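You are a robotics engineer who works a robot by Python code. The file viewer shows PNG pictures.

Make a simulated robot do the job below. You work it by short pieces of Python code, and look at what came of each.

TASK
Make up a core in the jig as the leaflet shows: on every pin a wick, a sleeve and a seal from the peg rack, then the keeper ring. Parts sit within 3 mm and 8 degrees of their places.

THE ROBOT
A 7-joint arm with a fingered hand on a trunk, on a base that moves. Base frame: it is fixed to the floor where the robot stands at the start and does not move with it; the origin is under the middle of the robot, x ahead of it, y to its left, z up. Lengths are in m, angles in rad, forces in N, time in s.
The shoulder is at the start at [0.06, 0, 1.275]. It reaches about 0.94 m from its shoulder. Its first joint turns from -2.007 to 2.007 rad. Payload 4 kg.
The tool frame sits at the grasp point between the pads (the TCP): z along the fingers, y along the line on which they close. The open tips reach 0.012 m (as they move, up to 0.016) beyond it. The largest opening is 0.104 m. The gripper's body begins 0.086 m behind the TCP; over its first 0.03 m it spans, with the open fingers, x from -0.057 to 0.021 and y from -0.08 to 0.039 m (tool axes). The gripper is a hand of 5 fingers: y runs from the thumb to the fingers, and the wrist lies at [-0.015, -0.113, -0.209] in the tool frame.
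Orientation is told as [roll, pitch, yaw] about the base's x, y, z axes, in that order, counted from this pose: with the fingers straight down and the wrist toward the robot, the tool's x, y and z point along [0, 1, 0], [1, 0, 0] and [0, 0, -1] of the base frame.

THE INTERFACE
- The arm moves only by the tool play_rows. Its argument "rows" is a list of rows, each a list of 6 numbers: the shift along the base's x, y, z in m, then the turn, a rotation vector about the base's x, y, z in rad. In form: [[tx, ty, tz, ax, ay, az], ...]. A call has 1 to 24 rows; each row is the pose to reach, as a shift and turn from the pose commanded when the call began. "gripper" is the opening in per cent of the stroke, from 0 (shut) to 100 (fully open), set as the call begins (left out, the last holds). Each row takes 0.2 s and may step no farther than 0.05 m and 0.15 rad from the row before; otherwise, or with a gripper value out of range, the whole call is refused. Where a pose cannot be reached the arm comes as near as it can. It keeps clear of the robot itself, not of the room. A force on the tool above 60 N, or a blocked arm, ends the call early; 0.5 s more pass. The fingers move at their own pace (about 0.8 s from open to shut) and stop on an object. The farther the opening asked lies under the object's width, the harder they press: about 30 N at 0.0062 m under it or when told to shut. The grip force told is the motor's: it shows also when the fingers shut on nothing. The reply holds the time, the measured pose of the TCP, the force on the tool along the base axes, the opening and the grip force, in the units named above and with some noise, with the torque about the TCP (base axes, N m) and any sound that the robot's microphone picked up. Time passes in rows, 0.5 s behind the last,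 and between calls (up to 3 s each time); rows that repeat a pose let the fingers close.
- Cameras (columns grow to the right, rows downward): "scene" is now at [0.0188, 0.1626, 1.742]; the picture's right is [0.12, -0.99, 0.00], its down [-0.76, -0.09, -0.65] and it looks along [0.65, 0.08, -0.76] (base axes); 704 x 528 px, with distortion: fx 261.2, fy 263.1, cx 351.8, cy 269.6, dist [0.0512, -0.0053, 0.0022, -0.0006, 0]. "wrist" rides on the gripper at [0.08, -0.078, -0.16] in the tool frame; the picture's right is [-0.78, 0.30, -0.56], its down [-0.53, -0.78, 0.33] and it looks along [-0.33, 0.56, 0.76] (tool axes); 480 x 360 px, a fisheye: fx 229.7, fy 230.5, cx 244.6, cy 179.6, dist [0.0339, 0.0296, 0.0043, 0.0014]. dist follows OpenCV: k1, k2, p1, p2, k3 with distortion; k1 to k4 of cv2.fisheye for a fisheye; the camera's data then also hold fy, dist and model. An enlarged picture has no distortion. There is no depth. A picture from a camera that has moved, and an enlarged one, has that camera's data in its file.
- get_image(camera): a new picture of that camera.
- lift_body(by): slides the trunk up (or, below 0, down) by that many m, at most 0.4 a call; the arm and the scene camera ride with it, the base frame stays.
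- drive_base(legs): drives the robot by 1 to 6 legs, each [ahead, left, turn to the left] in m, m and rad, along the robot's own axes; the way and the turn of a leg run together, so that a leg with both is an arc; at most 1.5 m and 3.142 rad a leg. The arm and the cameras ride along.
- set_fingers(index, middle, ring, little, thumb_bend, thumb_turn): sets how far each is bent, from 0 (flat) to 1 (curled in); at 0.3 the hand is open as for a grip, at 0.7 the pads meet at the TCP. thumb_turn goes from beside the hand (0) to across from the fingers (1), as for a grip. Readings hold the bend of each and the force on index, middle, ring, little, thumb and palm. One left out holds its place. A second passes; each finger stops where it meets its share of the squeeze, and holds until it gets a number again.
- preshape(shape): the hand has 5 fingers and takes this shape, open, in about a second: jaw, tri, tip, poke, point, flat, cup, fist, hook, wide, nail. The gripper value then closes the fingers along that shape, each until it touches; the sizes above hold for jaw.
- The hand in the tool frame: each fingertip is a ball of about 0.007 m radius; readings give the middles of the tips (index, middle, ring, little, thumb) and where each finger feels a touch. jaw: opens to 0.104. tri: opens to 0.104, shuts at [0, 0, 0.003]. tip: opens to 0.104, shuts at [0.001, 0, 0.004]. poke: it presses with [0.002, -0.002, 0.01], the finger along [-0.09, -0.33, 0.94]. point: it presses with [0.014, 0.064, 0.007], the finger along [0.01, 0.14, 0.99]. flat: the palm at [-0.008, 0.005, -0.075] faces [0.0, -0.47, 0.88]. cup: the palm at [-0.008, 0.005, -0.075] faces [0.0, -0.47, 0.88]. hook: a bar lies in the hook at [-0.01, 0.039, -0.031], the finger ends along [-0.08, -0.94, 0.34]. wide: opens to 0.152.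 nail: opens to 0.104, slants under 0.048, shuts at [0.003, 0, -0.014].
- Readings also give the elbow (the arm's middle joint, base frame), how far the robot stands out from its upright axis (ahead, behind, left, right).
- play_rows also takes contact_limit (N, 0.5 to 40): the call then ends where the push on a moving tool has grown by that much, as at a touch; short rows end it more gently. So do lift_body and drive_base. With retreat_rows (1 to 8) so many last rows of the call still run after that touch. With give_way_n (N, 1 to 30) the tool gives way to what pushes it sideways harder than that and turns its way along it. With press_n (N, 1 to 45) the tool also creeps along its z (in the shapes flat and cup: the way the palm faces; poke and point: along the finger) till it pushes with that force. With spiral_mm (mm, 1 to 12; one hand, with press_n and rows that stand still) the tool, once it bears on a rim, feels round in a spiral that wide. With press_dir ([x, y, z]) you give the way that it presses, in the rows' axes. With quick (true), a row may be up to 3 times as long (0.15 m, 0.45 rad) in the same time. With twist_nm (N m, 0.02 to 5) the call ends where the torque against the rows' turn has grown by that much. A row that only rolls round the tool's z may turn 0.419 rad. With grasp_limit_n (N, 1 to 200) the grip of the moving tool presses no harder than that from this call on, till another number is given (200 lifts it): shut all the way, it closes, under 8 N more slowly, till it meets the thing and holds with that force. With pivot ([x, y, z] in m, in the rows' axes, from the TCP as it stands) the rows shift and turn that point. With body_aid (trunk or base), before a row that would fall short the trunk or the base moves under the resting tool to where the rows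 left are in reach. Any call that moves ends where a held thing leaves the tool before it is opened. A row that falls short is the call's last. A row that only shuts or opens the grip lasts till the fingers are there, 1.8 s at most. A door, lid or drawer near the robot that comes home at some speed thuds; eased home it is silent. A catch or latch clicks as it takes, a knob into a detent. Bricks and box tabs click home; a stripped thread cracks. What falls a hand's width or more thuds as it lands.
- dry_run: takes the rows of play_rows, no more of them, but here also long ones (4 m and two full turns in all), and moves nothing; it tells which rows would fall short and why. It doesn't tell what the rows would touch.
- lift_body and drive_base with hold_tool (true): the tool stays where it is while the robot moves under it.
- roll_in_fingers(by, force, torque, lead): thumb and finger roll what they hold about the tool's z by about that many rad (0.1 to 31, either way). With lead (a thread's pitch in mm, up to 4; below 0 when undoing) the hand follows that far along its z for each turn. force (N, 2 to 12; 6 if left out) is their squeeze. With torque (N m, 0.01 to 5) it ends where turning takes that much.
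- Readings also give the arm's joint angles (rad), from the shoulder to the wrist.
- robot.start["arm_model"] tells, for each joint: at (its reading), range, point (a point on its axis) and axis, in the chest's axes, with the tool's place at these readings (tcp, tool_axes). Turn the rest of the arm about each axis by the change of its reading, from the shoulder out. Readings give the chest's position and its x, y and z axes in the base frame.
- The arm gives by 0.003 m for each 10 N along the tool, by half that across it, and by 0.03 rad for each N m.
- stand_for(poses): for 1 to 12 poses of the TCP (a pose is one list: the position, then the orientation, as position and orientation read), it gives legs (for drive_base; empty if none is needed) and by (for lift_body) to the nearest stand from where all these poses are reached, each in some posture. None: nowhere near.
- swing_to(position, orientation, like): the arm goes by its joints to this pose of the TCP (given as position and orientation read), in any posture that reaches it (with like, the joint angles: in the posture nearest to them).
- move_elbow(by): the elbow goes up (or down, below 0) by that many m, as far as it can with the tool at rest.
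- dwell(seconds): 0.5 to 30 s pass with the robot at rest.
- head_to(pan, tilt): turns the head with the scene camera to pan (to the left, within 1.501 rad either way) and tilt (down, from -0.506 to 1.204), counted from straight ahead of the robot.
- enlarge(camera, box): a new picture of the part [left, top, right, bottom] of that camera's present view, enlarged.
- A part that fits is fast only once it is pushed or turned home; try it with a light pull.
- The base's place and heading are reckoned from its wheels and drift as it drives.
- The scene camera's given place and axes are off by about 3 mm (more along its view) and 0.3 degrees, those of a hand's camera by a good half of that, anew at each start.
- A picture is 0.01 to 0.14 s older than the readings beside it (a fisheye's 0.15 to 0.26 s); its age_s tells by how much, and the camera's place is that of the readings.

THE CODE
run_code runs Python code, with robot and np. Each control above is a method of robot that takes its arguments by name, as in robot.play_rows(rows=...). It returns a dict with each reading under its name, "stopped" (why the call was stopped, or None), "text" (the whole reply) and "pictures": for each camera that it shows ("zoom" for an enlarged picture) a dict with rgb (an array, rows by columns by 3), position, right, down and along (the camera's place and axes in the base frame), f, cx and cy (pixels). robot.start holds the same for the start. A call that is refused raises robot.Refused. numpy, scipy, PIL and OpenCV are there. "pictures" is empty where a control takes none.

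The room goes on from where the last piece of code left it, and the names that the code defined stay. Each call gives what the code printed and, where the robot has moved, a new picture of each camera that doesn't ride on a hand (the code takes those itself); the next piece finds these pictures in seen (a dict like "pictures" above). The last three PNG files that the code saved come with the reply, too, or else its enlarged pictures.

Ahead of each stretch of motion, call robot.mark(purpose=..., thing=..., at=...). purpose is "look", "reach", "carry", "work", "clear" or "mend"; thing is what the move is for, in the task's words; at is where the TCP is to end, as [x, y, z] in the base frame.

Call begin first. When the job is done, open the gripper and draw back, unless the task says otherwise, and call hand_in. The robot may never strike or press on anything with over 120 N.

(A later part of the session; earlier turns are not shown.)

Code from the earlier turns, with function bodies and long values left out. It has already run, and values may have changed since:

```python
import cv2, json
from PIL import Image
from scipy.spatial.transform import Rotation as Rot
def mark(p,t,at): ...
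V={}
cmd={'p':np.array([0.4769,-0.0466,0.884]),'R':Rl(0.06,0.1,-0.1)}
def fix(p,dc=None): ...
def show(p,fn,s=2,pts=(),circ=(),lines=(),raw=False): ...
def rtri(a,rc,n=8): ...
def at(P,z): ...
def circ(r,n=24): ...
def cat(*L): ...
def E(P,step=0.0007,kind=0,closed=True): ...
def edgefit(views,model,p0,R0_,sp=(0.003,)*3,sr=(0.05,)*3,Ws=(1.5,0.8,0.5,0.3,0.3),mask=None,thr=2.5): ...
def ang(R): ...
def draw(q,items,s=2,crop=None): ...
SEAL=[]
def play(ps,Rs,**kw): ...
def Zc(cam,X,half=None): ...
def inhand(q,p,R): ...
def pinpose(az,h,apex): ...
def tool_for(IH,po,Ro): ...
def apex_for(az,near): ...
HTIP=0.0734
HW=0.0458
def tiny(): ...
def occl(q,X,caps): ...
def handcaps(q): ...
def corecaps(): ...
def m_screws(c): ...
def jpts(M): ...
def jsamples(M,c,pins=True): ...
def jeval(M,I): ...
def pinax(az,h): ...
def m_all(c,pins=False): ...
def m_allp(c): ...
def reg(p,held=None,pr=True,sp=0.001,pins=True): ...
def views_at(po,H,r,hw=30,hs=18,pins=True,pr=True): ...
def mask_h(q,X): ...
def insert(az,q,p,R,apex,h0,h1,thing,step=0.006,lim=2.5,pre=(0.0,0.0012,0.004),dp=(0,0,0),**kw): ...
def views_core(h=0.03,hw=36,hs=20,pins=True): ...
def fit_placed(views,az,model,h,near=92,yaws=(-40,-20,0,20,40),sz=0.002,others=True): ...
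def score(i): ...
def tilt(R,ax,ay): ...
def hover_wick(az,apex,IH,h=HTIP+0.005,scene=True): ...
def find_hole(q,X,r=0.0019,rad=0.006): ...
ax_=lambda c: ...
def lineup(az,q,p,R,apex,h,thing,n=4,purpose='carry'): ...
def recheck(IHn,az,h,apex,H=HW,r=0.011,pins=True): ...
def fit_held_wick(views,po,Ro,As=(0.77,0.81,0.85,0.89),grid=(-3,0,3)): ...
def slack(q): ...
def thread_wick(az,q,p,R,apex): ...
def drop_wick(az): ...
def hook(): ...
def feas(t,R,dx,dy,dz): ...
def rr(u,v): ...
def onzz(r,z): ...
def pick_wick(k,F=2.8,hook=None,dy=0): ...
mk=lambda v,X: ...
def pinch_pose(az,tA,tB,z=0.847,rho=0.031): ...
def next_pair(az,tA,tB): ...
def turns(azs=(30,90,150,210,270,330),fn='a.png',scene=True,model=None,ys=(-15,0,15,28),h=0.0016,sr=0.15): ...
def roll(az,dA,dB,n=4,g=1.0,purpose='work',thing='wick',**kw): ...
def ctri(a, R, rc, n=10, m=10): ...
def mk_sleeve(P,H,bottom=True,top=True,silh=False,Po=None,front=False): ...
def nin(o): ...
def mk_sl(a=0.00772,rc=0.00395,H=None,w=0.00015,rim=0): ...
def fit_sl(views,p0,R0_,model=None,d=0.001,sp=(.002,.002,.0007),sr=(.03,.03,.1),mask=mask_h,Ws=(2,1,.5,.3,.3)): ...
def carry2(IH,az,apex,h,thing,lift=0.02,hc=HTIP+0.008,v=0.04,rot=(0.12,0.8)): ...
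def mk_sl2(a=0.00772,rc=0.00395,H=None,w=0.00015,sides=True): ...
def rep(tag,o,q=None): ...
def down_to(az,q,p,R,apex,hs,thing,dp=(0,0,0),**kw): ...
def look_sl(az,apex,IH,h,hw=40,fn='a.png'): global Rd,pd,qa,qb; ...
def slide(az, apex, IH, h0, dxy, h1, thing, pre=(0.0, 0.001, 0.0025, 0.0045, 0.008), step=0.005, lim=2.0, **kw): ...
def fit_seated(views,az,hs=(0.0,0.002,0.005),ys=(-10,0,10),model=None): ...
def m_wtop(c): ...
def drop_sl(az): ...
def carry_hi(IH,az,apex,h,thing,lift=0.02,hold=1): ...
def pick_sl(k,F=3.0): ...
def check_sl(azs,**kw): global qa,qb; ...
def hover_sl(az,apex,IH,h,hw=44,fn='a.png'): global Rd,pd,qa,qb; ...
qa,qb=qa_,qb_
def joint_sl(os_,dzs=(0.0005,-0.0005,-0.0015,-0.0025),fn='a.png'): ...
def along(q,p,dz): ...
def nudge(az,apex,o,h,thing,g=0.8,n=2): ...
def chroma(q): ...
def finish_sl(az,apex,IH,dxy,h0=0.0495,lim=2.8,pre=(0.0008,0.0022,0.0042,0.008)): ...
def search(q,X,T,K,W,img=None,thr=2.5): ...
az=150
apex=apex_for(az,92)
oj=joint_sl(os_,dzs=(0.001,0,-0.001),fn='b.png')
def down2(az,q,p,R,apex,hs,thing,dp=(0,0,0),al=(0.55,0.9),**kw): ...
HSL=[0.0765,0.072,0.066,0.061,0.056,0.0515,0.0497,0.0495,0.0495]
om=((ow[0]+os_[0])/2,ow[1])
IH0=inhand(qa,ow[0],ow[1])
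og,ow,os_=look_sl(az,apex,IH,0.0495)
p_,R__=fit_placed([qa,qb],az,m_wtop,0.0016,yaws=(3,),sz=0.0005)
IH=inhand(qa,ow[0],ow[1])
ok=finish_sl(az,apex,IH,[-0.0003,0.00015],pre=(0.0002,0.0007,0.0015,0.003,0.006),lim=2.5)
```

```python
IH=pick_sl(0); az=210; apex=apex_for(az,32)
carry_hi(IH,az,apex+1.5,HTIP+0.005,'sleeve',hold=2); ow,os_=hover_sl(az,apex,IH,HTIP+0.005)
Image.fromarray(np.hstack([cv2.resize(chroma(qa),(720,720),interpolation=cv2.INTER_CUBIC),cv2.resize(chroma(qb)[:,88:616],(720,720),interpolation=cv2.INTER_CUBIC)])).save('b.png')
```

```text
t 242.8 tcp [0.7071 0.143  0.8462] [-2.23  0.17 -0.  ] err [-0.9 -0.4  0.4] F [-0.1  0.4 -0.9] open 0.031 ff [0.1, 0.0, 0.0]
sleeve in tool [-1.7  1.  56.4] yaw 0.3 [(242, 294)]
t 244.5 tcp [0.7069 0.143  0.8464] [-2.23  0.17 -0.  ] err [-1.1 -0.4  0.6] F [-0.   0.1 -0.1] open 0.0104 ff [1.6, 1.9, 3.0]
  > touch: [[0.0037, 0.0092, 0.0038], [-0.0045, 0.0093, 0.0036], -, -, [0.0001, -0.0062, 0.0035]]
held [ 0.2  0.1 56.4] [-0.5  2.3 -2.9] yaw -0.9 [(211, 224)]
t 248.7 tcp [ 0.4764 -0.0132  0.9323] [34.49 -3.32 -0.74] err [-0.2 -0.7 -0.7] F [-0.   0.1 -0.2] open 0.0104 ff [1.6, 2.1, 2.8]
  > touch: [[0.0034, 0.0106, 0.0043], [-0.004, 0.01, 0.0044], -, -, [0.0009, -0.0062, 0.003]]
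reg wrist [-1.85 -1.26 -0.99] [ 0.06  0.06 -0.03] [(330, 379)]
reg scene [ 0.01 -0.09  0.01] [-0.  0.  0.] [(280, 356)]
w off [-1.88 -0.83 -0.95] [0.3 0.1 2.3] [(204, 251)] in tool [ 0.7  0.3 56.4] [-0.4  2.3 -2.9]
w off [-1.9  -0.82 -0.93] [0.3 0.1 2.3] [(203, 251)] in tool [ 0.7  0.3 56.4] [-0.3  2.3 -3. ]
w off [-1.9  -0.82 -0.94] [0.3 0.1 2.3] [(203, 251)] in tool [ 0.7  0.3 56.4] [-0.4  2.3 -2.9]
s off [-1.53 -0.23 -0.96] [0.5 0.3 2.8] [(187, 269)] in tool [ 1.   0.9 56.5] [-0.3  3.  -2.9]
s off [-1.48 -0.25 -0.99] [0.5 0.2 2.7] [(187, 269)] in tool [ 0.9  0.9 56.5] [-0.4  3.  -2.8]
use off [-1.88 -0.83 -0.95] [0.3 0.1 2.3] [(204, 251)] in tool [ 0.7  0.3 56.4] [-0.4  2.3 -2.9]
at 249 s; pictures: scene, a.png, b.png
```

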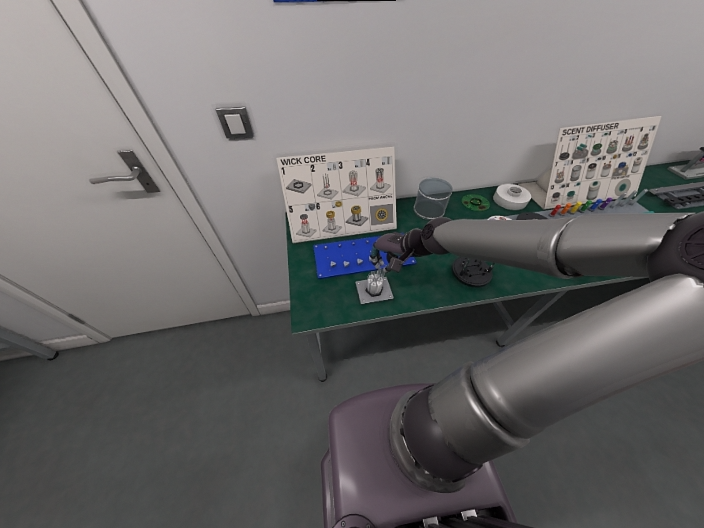

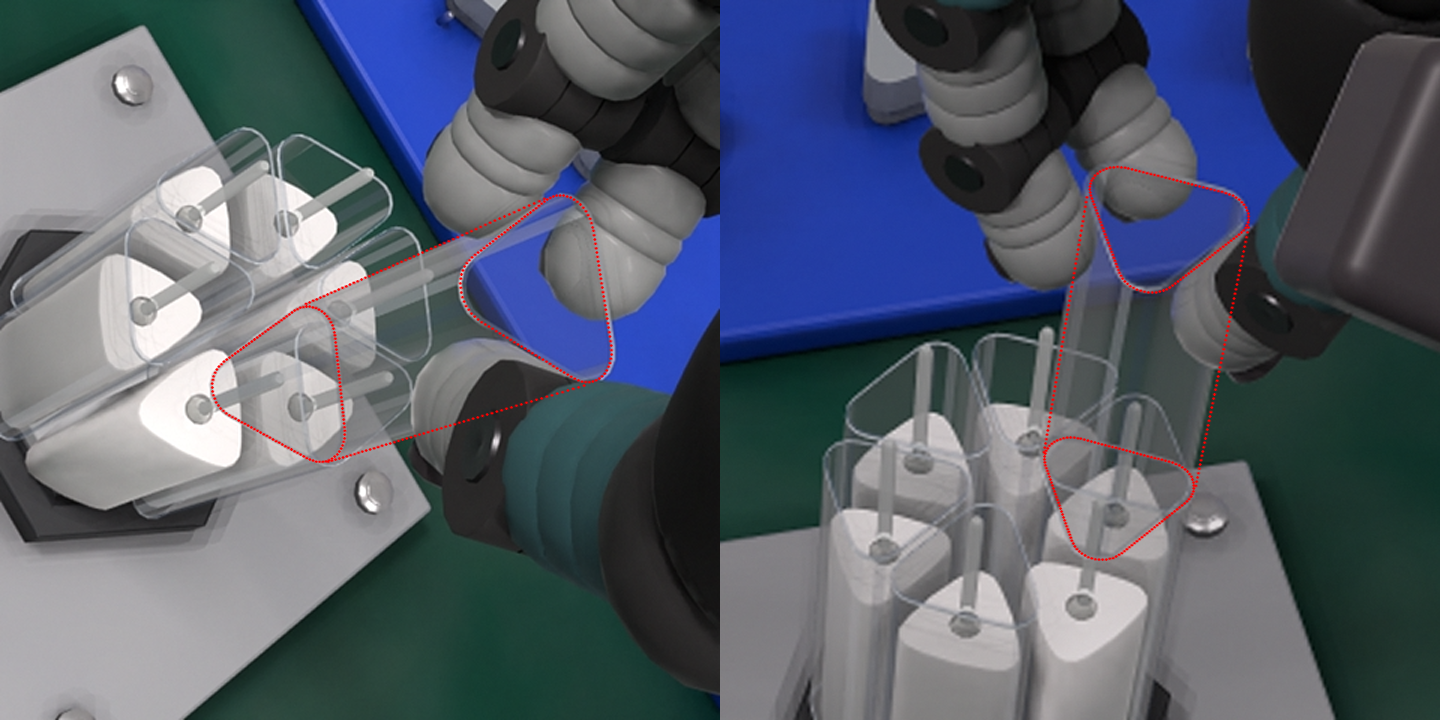

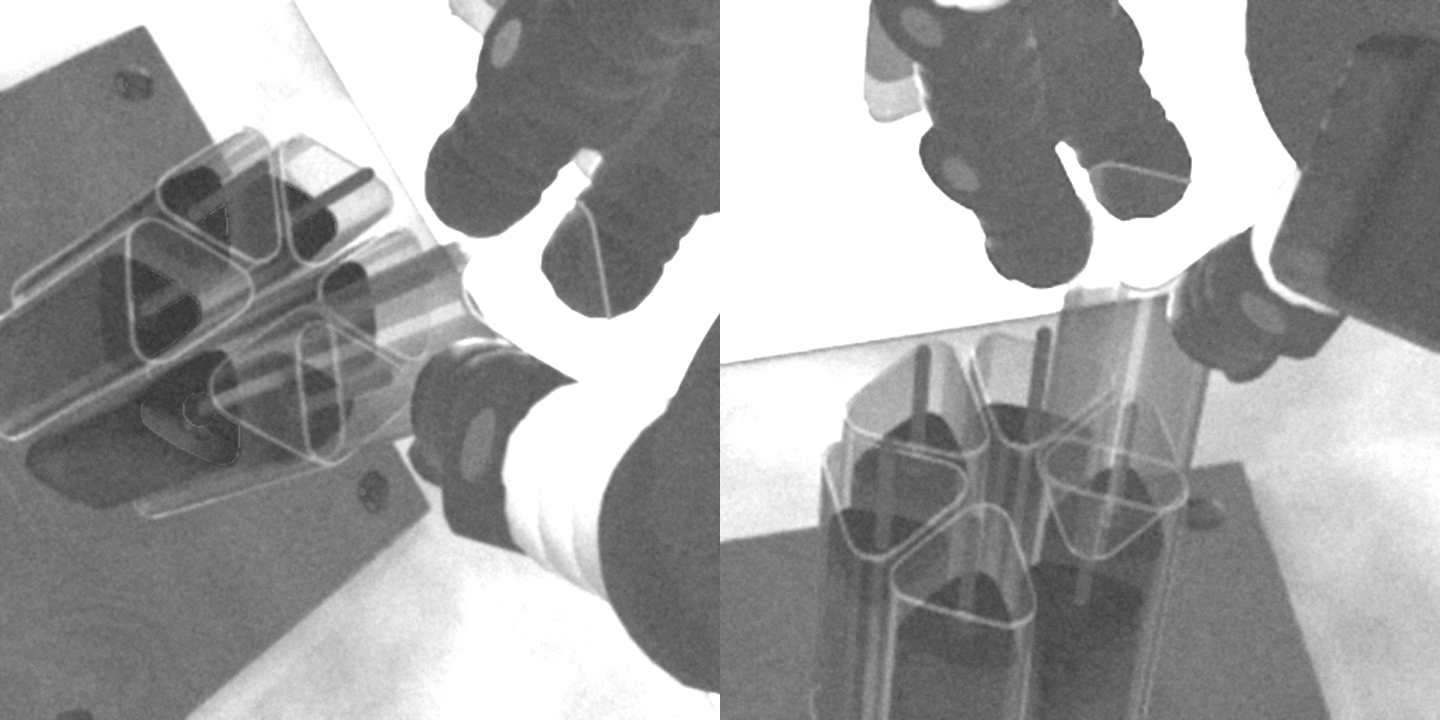

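```python
st=qa['tcp']-cmd['p']; dp=st-np.array([-0.0003,0.0001,0.0007])
r,IH=down2(az,qa,ow[0],ow[1],apex+1.5,HSL,'sleeve',dp=dp,contact_limit=2.5)
og,ow,os_=look_sl(az,apex,IH,0.0495)
p_,R__=fit_placed([qa,qb],az,m_wtop,0.0016,yaws=(3,),sz=0.0005); print('wick top',np.round((p_+R__@[0,0,HW]-pinax(az,0.0474))*1000,2))
```

```text
t 250.8 tcp [ 0.4779 -0.0109  0.9036] [33.98 -2.98 -1.09] err [0.4 1.5 0.2] F [0.9 0.1 0.3] open 0.0093 ff [1.9, 1.9, 3.1]
  > touch: [[0.0052, 0.0105, 0.0039], [-0.0041, 0.0097, 0.0037], -, -, [-0.0009, -0.0064, 0.0035]]
reg wrist [-0.87  0.74  0.66] [-0.06  0.04  0.05] [(261, 315)]
reg scene [ 0.03 -0.07  0.03] [-0.  0.  0.] [(273, 343)]
reg off [-0.47  0.62 -0.02] [-0.1 -0.   1.6] 0 in tool [ 0.7  0.3 56.4] [-0.4  2.3 -2.9]
w off [ 0.04  1.16 -0.05] [ 0.1 -0.5  0.8] [(200, 252)] in tool [ 0.9  1.  56.5] [-0.2  2.5 -2.9]
s off [ 0.25  0.99 -0.01] [ 0.2 -0.1  1.6] [(169, 264)] in tool [ 0.6  1.1 56.5] [-0.7  2.9 -2.9]
pin 210 off [-0.24  0.15 -0.13] turn [-0.1  0.1  5. ] [(67, 105), (30, 105)]
wick top [-0.24  0.28 -0.15]
at 251 s; pictures: scene, a.png
```

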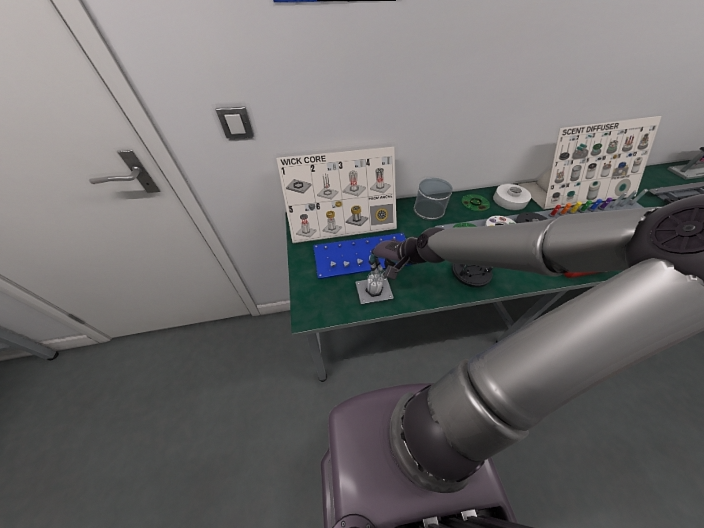

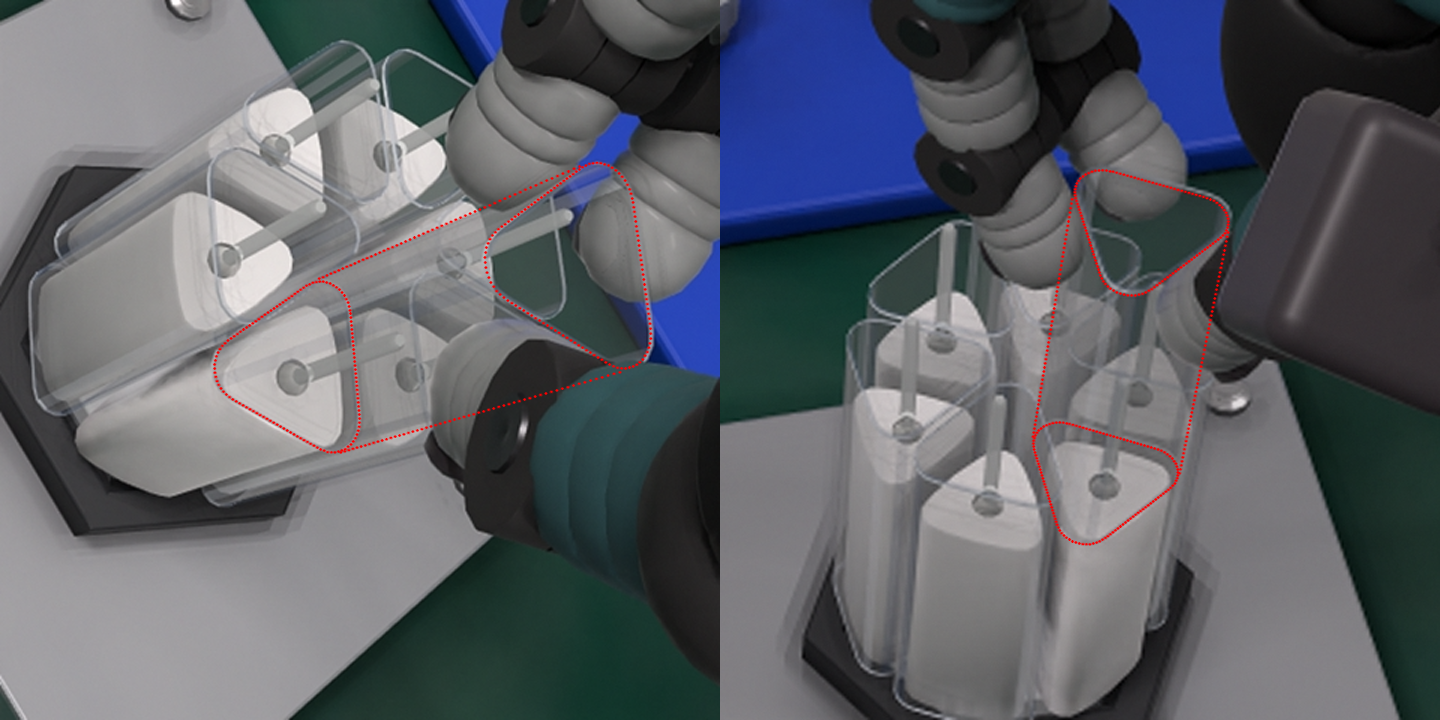

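```python
IH=inhand(qa,ow[0],ow[1])
ok=finish_sl(az,apex,IH,[-0.00025,-0.00045],pre=(0.0004,0.0012,0.0025,0.0045,0.008),lim=2.5)
if ok: drop_sl(az); check_sl([30,90,150,210,270,330],hs=(0.0016,0.004))
```

```text
STOPPED stopped in row 6: the force on the tool changed by as much as was asked; the commanded pose now lies on the row's line, as far along as the tool got
t 252.5 tcp [ 0.4777 -0.0128  0.9001] [33.98 -2.98 -1.09] err [ 0.1  0.3 -0. ] F [-0.2 -0.1  0.4] open 0.0093 ff [1.5, 1.9, 2.7]
  > touch: [[0.0054, 0.0096, 0.0044], [-0.0048, 0.0084, 0.0042], -, -, [0.0003, -0.006, 0.003]]
top moved 0.3 [(63, 71)] turned 2.0
at 253 s; pictures: scene, c.png
```

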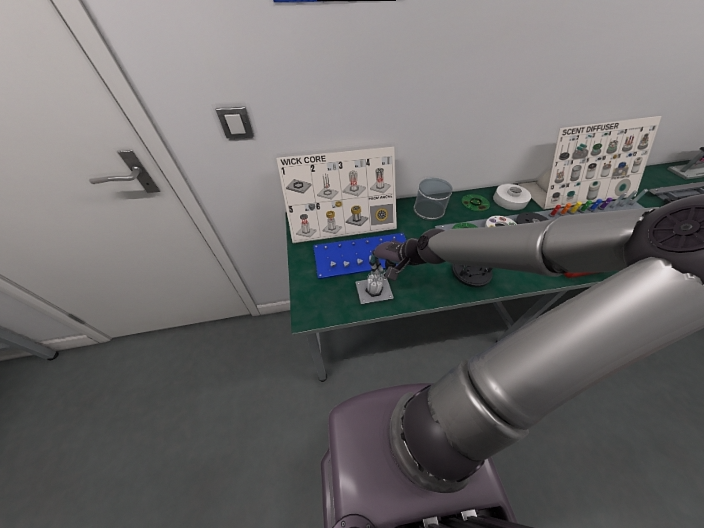

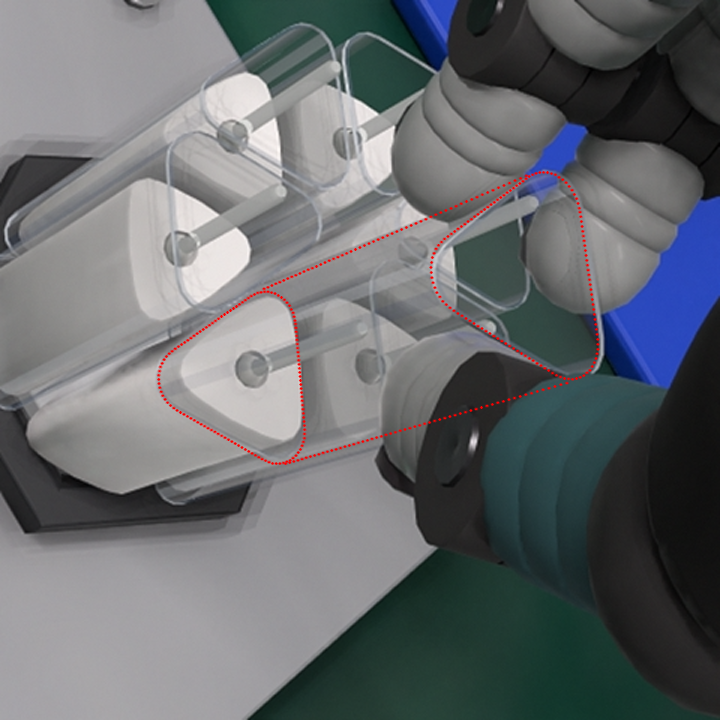

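```python
hn=(cmd['p']+cmd['R']@IH[0]-pinax(az,0))[2]; print(hn)
og,ow,os_=look_sl(az,apex,IH,hn)
p_,R__=fit_placed([qa,qb],az,m_wtop,0.0016,yaws=(3,),sz=0.0005); print('wick top',np.round((p_+R__@[0,0,HW]-pinax(az,0.0474))*1000,2))
Image.fromarray(np.hstack([cv2.resize(qa['rgb'][160:340,110:290],(720,720),interpolation=cv2.INTER_CUBIC),cv2.resize(qb['rgb'][260:440,280:460],(720,720),interpolation=cv2.INTER_CUBIC)])).save('b.png')
```

```text
0.04546038595630009
reg wrist [-0.43 -0.3  -1.78] [-0.07  0.04  0.06] [(260, 315)]
reg scene [-0.01 -0.09  0.01] [-0.  0.  0.] [(271, 341)]
reg off [ 0.53 -0.63 -1.76] [ 0.1 -0.5  0.8] 0 in tool [ 0.9  1.  56.5] [-0.2  2.5 -2.9]
w off [ 0.71 -0.19 -1.78] [ 0.7 -0.3  2.1] [(170, 250)] in tool [ 1.1  1.4 56.5] [-0.6  2.7 -2.8]
s off [ 1.88 -1.59 -1.75] [ 0.3 -0.4  1.2] [(95, 257)] in tool [-0.7  1.6 56.5] [-1.9  3.1 -2.8]
pin 210 off [-0.18 -0.04 -0.06] turn [0.1 0.1 3.5] [(62, 105), (64, 105)]
wick top [-0.05 -0.03 -0.07]
at 253 s; pictures: a.png, b.png
```

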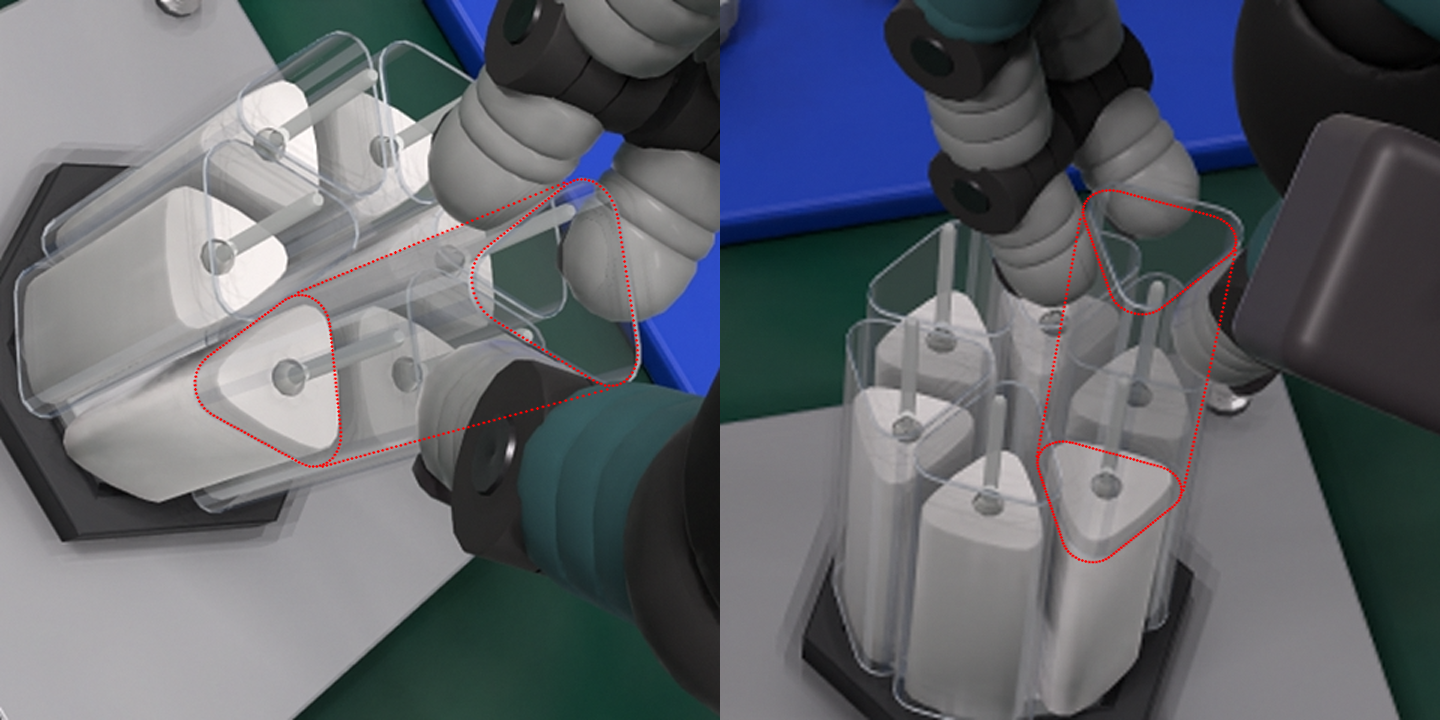

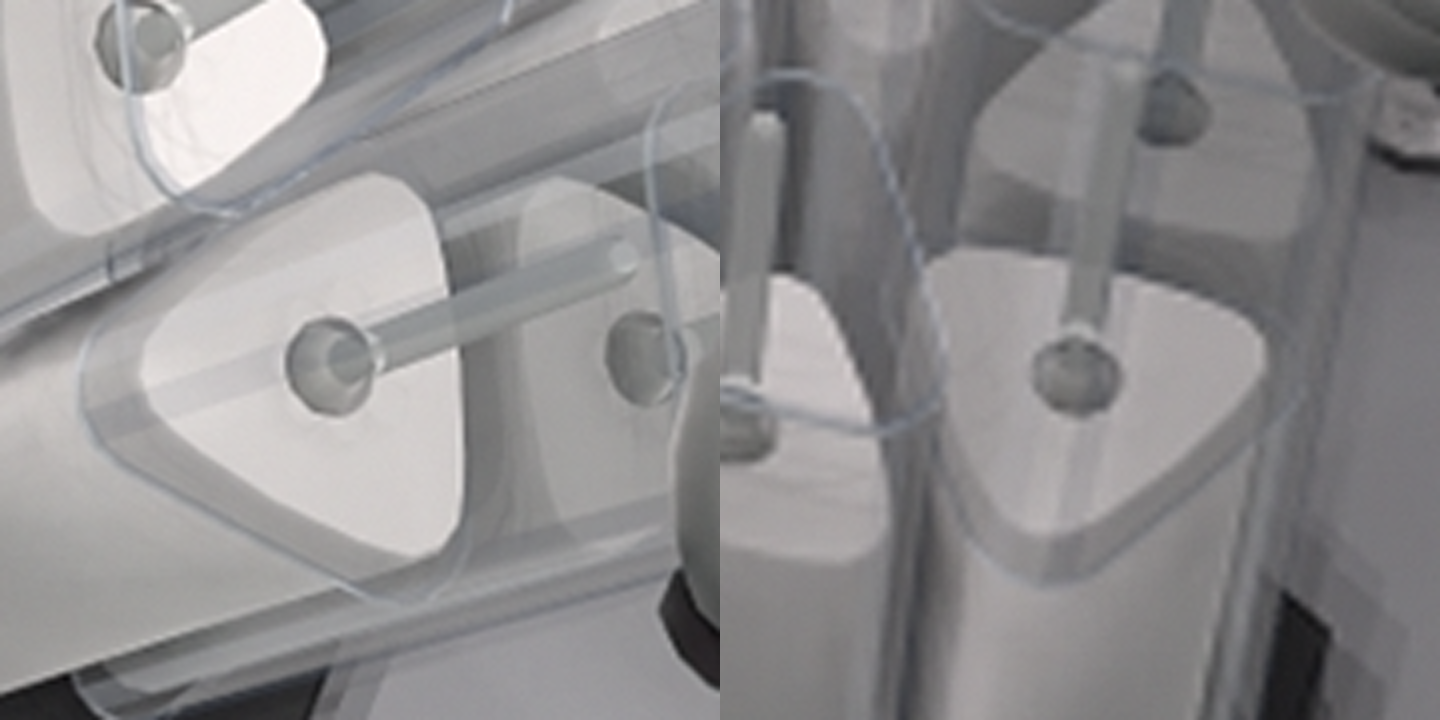

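```python
ok=finish_sl(az,apex,IH,[-0.0002,0.0002],h0=hn,pre=(0.002,0.005),lim=3.5)
if ok: drop_sl(az); check_sl([30,90,150,210,270,330],hs=(0.0016,0.004))
```

```text
t 254.0 tcp [ 0.4758 -0.0123  0.8862] [33.98 -2.98 -1.09] err [-2.   0.4  1.6] F [0.5 0.4 0.4] open 0.0078 ff [2.0, 2.5, 3.0]
  > touch: [[0.0044, 0.0099, 0.0039], [-0.0054, 0.0106, 0.0041], -, -, [0.0007, -0.006, 0.0029]]
top moved 0.1 [(50, 66)] turned -1.3
t 256.0 tcp [ 0.4763 -0.0128  0.8896] [33.98 -2.98 -1.09] err [-1.4 -0.  -0. ] F [-0.1 -0.4  0. ] open 0.0282 ff [0.0, 0.1, 0.0]
sleeve 30 foot [0.2 0.2 1.7] top [-0.5 -0.3  1.7] turn [-0.7 -0.5  5.6] [(53, 106), (57, 111)]
pin 30 off [-0.16 -0.06 -0.18] turn [-0.  -0.1  5.2] [(54, 67), (49, 79)]
sleeve 90 foot [-0.1  0.   1.7] top [-0.4 -0.6  1.7] turn [ 0.3 -0.6  2.6] [(148, 240), (118, 265)]
pin 90 off [-0.24 -0.11 -0.31] turn [0.1 0.2 1.3] [(77, 105), (61, 105)]
sleeve 150 foot [ 0.1 -0.   1.5] top [-0.  -0.2  1.5] turn [-0.1 -0.2  1.1] [(213, 323), (118, 321)]
pin 150 off [-0.1  -0.14 -0.43] turn [0.3 0.  2.5] [(62, 105), (55, 105)]
sleeve 210 foot [0.1 0.  1.6] top [-0.1 -0.1  1.6] turn [-0.  -0.3  5.4] [(217, 289), (119, 284)]
pin 210 off [-0.04  0.13 -0.39] turn [0.4 0.3 6.1] [(62, 105), (76, 105)]
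sleeve 270 foot [0.2 0.3 1.6] top [-0.   0.2  1.6] turn [-0.2 -0.1  3.1] [(146, 208), (111, 256)]
pin 270 off [-0.02  0.09 -0.54] turn [0.2 0.1 3.3] [(82, 102), (45, 105)]
sleeve 330 foot [0.3 0.6 1.2] top [-0.2  0.2  1.2] turn [ 0.1 -0.6  1.7] [(88, 112), (42, 75)]
pin 330 off [-0.08  0.02 -0.59] turn [0.  0.3 1.9] [(77, 103), (45, 80)]
at 256 s; pictures: scene, c.png, a.png, b.png
```

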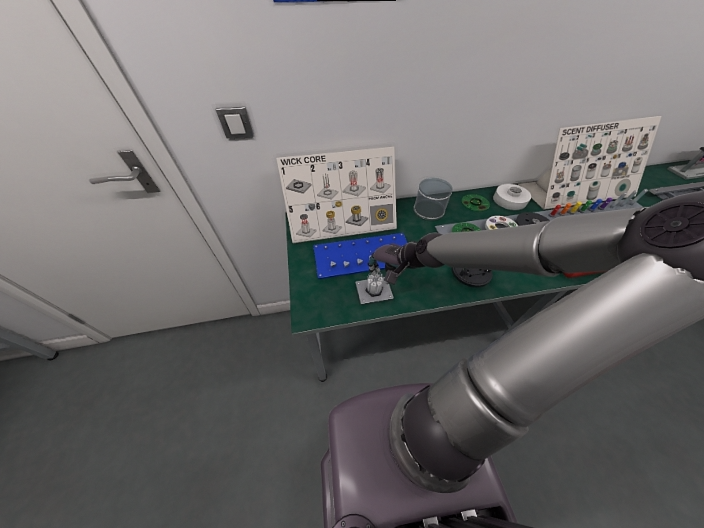

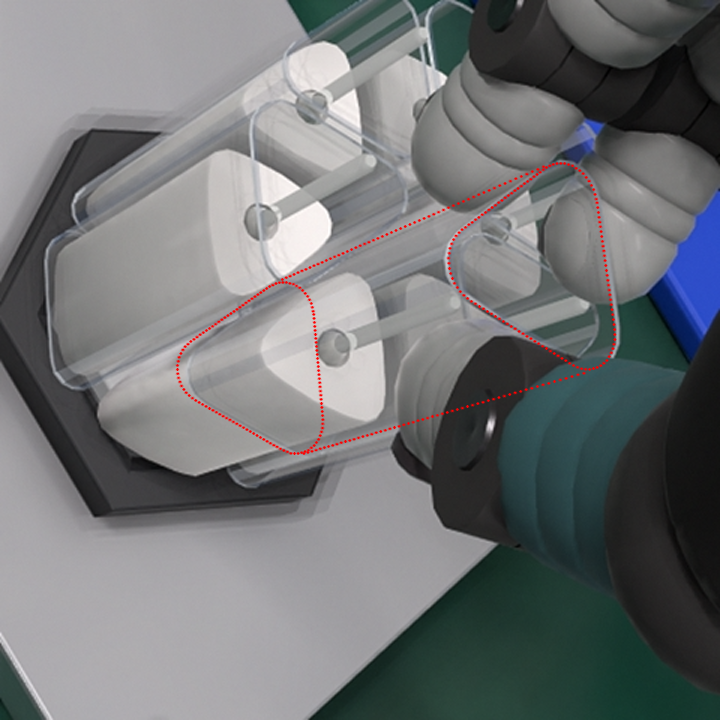

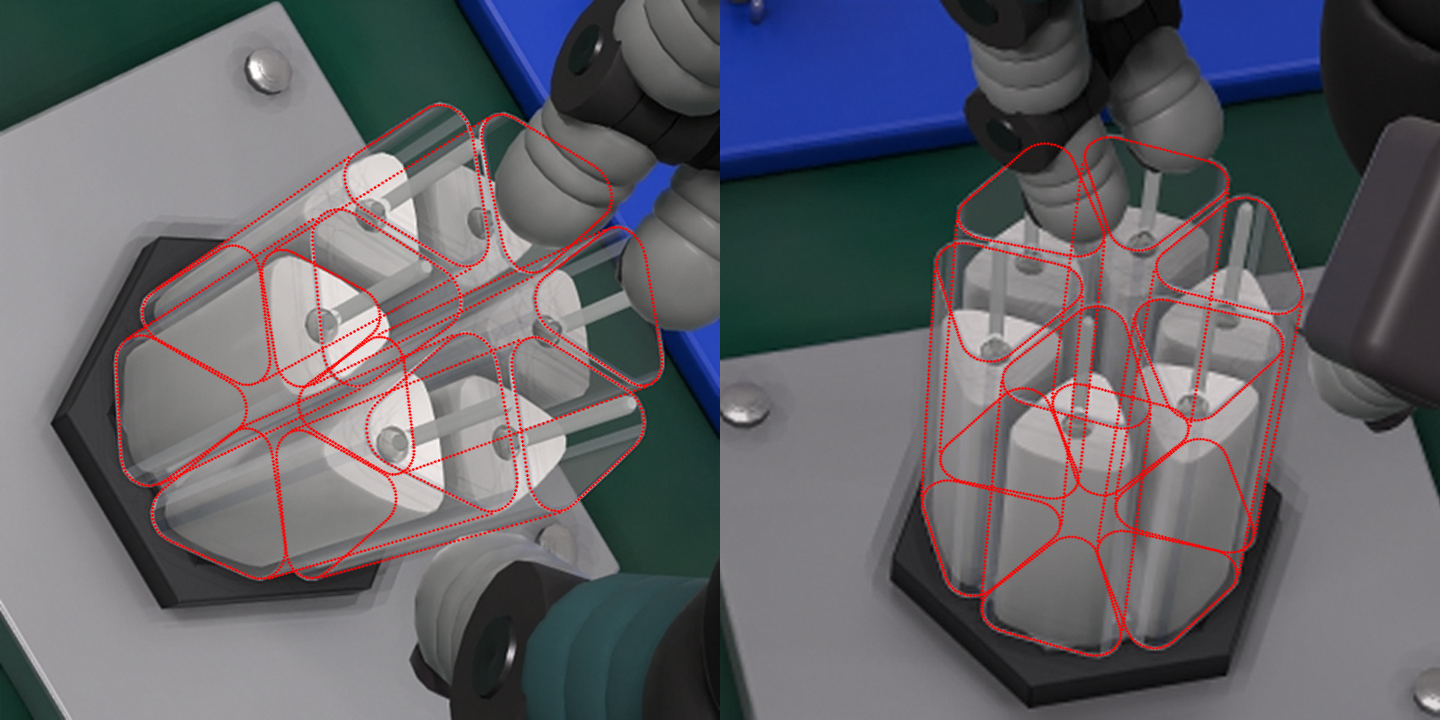

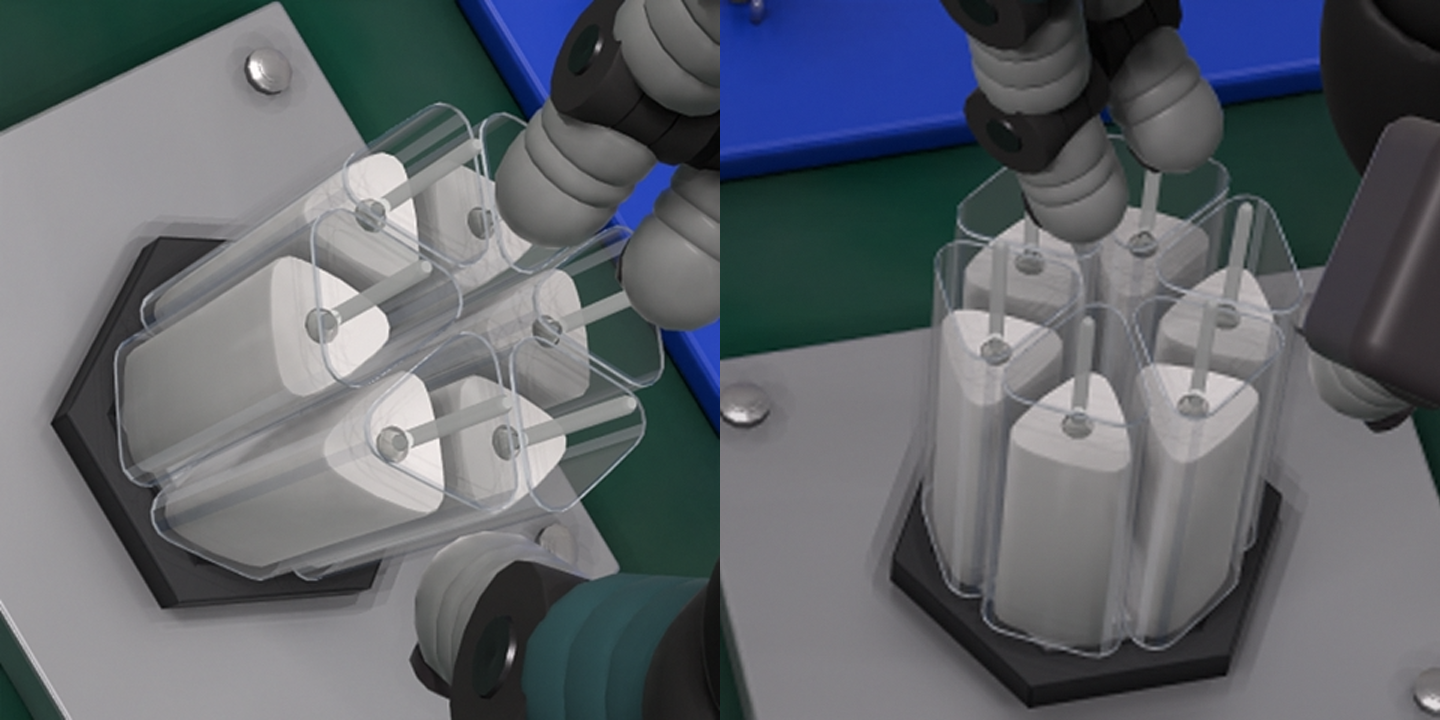

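```python
ims=[]
for k in range(6):
    V['SE%d'%k]=q=Zc('scene',np.r_[SEAL[k][0][:2],0.795],6); ims.append(cv2.resize(q['rgb'][:,88:616],(480,480),interpolation=cv2.INTER_CUBIC))
print(SEAL[0], q['f'])
Image.fromarray(np.vstack([np.hstack(ims[:3]),np.hstack(ims[3:])])).save('a.png')
ims=[cv2.resize(V[k]['rgb'],(720,720),interpolation=cv2.INTER_CUBIC) for k in ('B_se1','H_se1')]
Image.fromarray(np.hstack(ims)).save('b.png')
q=Zc('scene',[0.815,0.205,0.885],30); show(q,'c.png',2)
```

```text
(array([0.6195, 0.1251, 0.8008]), array([[ 0.9467, -0.322 , -0.    ],
       [ 0.322 ,  0.9467,  0.    ],
       [ 0.    , -0.    ,  1.    ]])) 4257.0
at 256 s; pictures: a.png, b.png, c.png
```

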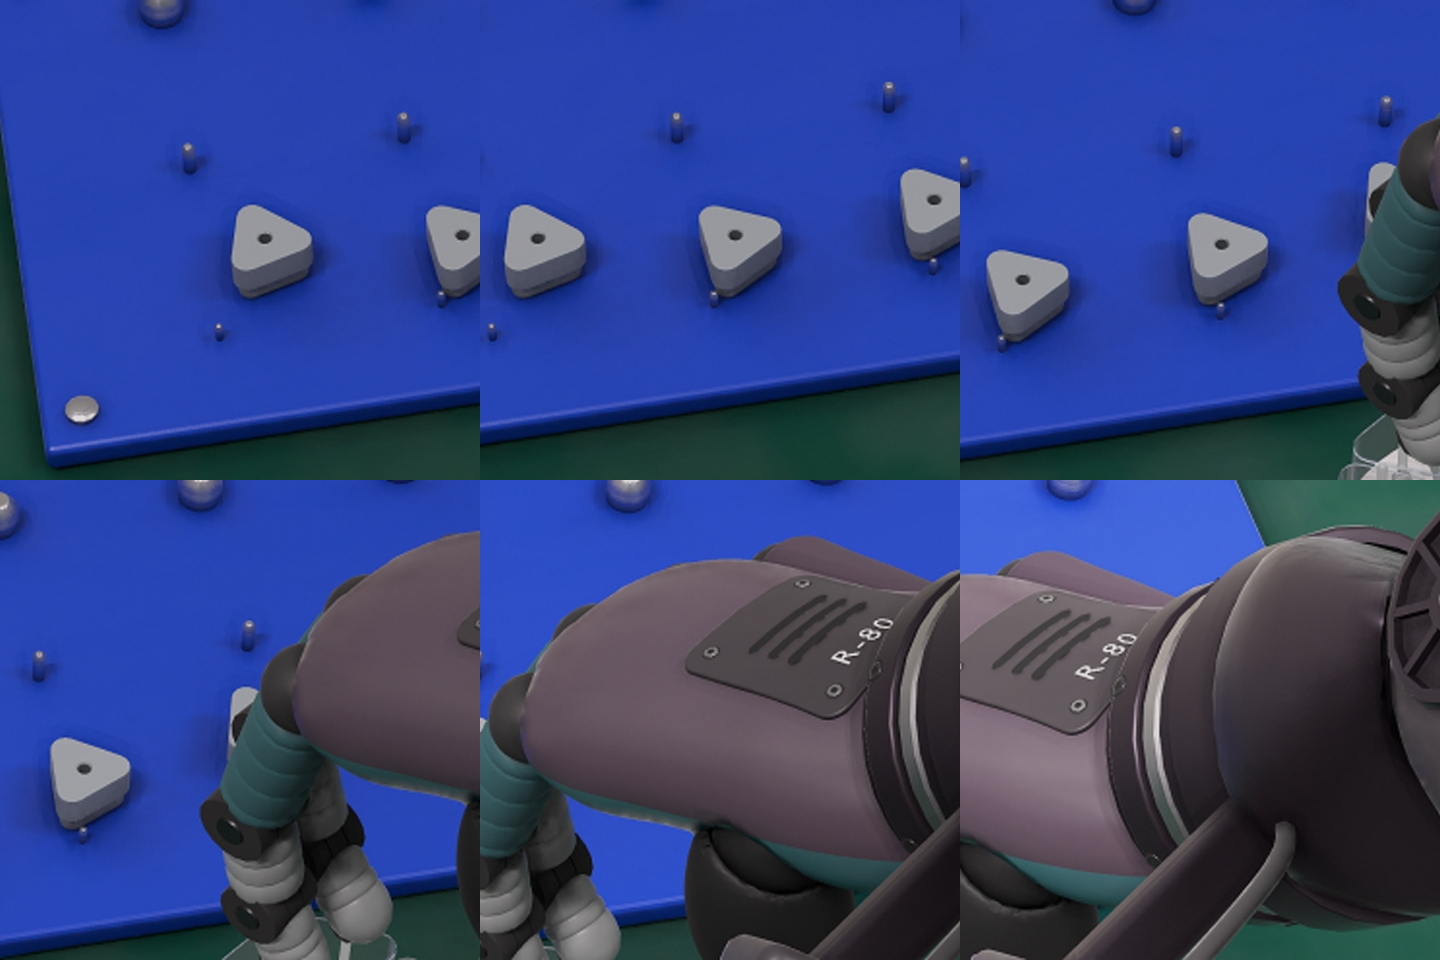

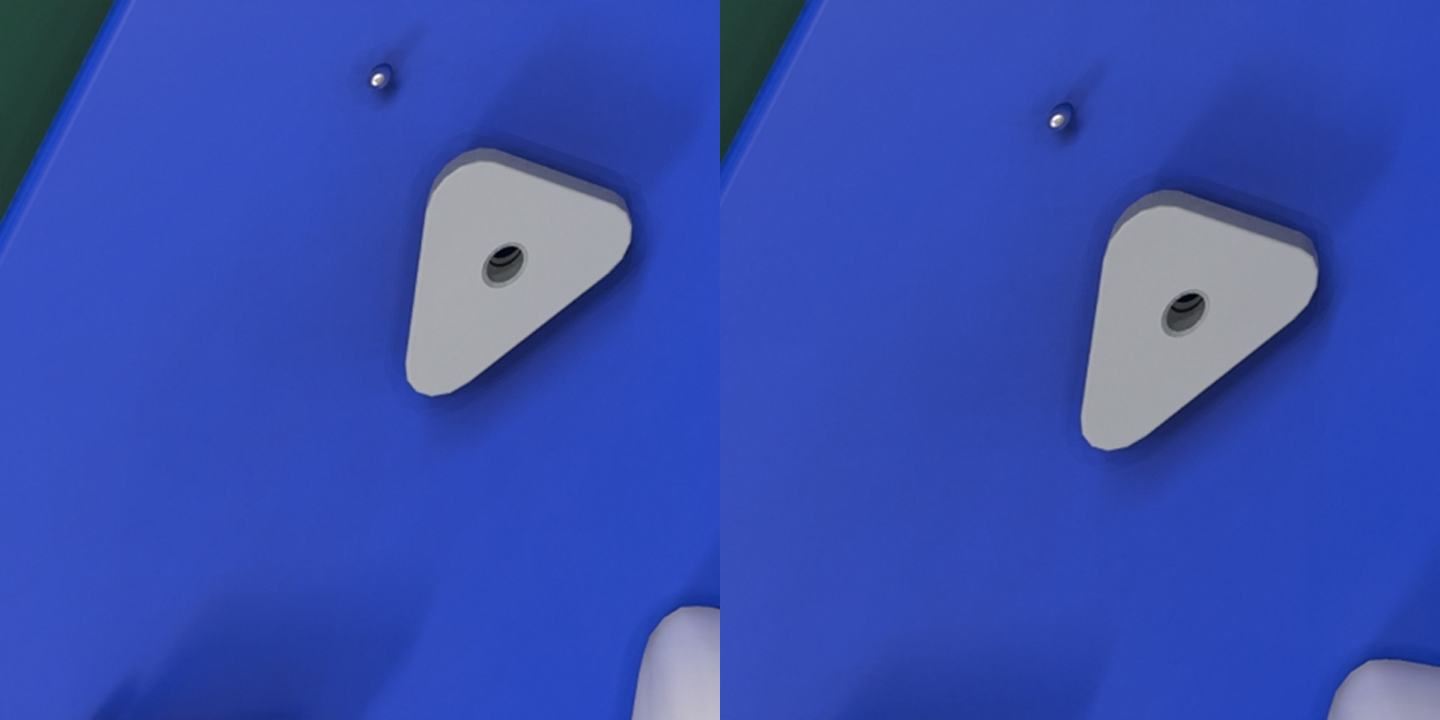

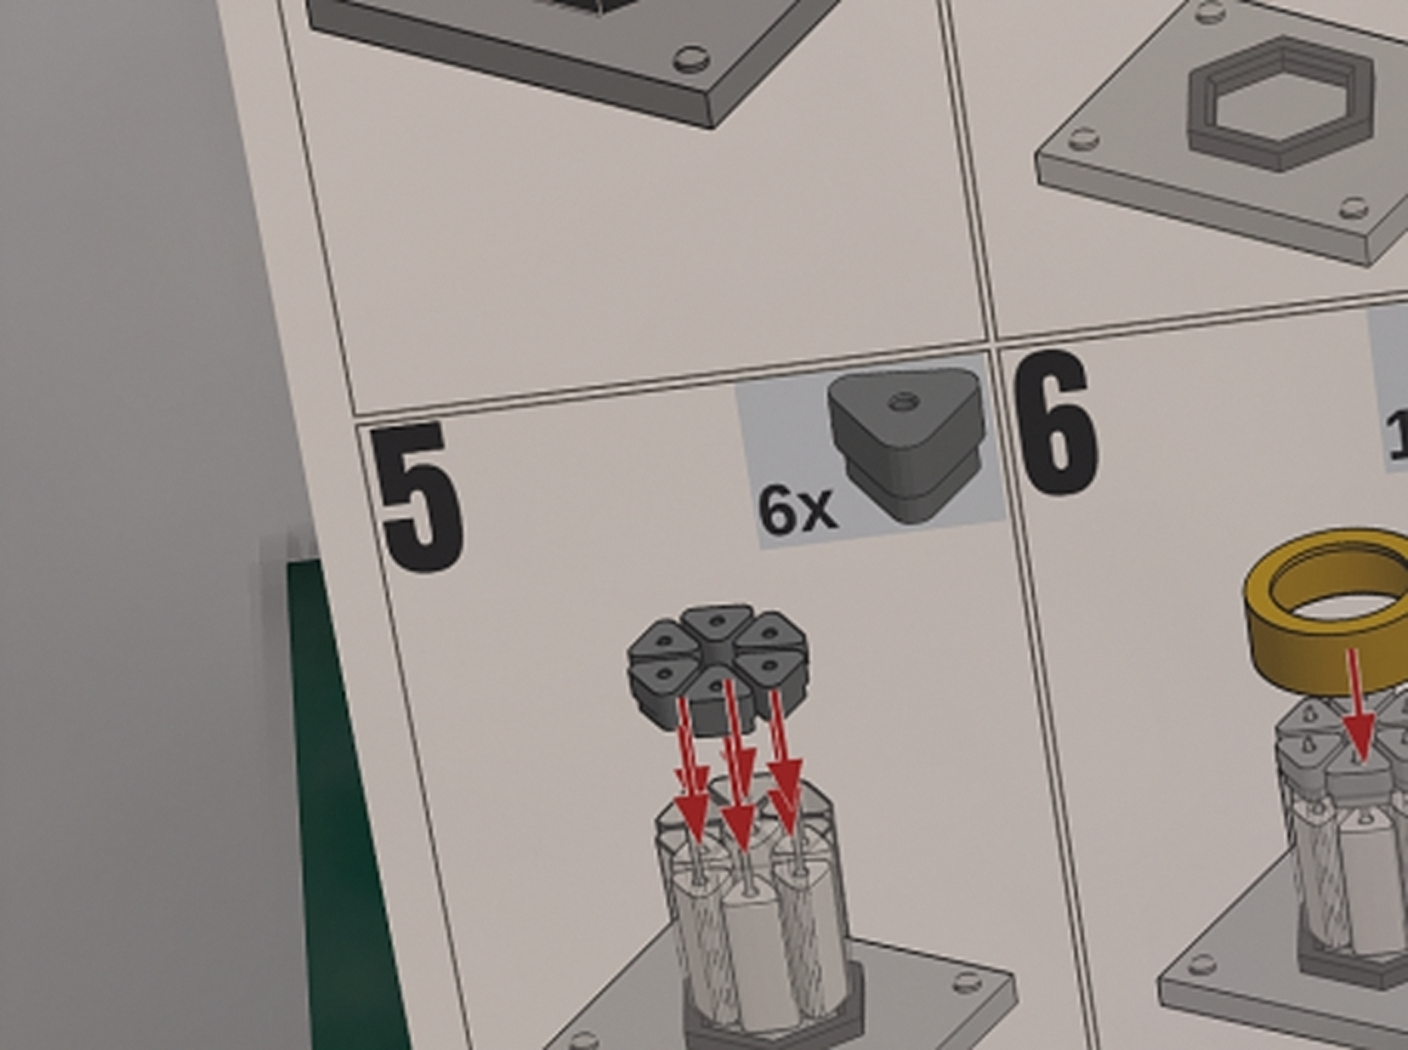

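```python
def mk_seal(a=0.0077,rc=0.00395,hc=0.007,H=0.012,ins=0.0008,rb=0.0016):
    # origin: middle of the bottom face
    Pc=rtri(a,rc); Pp=rtri(a-ins,rc-ins*0.9)
    def front(P,z,c,step=0.0006):
        X,T,K=E(at(P,z),step); n=np.c_[T[:,1],-T[:,0],0*K]; k=((c-X)*n).sum(1)>0; return X[k],T[k],K[k]
    def mdl(c):
        L=[E(at(Pc,H),0.0006),E(at(circ(rb),H),0.0005),front(Pc,H-hc,c)]
        X,T,K=front(Pp,0,c); n=np.c_[T[:,1],-T[:,0],0*K]; n/=np.linalg.norm(n,axis=1)[:,None]; d=c-X
        k=(d*n).sum(1)/d[:,2]*(H-hc)>ins*1.3; L.append((X[k],T[k],K[k]))
        return cat(*L)
    return mdl
views=[[fix(V['SE0']),fix(V['H_se1'])],[fix(V['SE1'])],[fix(V['SE2'])]]
def sc(**kw):
    H=kw.get('H',0.012); tot=0; zz=[]
    for k,vs in enumerate(views):
        o=edgefit(vs,mk_seal(**kw),np.r_[SEAL[k][0][:2],0.789],SEAL[k][1],sp=(.002,.002,.0001),sr=(.001,.001,.1),Ws=(1.5,.8,.4,.3),thr=1.5); tot+=nin(o); zz.append(o)
    return tot,zz
best=dict(a=0.0077,rc=0.00395,hc=0.007,H=0.012,ins=0.0008)
for it in range(2):
    for key,vals in (('a',(0.0074,0.0076,0.0078,0.008)),('rc',(0.0034,0.0037,0.004,0.0043)),('hc',(0.006,0.0065,0.007,0.0075,0.008)),('H',(0.011,0.0115,0.012,0.0125,0.013,0.014)),('ins',(0.0004,0.0007,0.001,0.0013))):
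        s=[sc(**{**best,key:v})[0] for v in vals]; best[key]=vals[int(np.argmax(s))]
        if it: print(key,s)
print(best); tot,zz=sc(**best)
for o in zz: print(np.round(o[0],4),np.round(ang(o[1]),1),o[2]['in'])
m_=mk_seal(**best)
Image.fromarray(np.hstack([draw(views[0][0],[(m_,*zz[0][:2])],4)[800:1400,1300:1800],draw(views[1][0],[(m_,*zz[1][:2])],4)[800:1400,1200:1700],draw(views[0][1],[(m_,*zz[0][:2])],2.5)[250:850,550:1050]])).save('a.png')
```

```text
a [433, 547, 394, 347]
rc [433, 493, 547, 480]
hc [493, 512, 573, 547, 537]
H [473, 573, 484, 410, 393, 374]
ins [521, 516, 573, 491]
{'a': 0.0076, 'rc': 0.004, 'hc': 0.007, 'H': 0.0115, 'ins': 0.001}
[0.6195 0.1252 0.789 ] [ 0.   0.  18.9] [(137, 197), (91, 165)]
[0.6138 0.0778 0.789 ] [-0.  -0.  35.5] [(169, 219)]
[0.618  0.0284 0.789 ] [-0.   0.  27.5] [(176, 217)]
at 256 s; pictures: a.png
```

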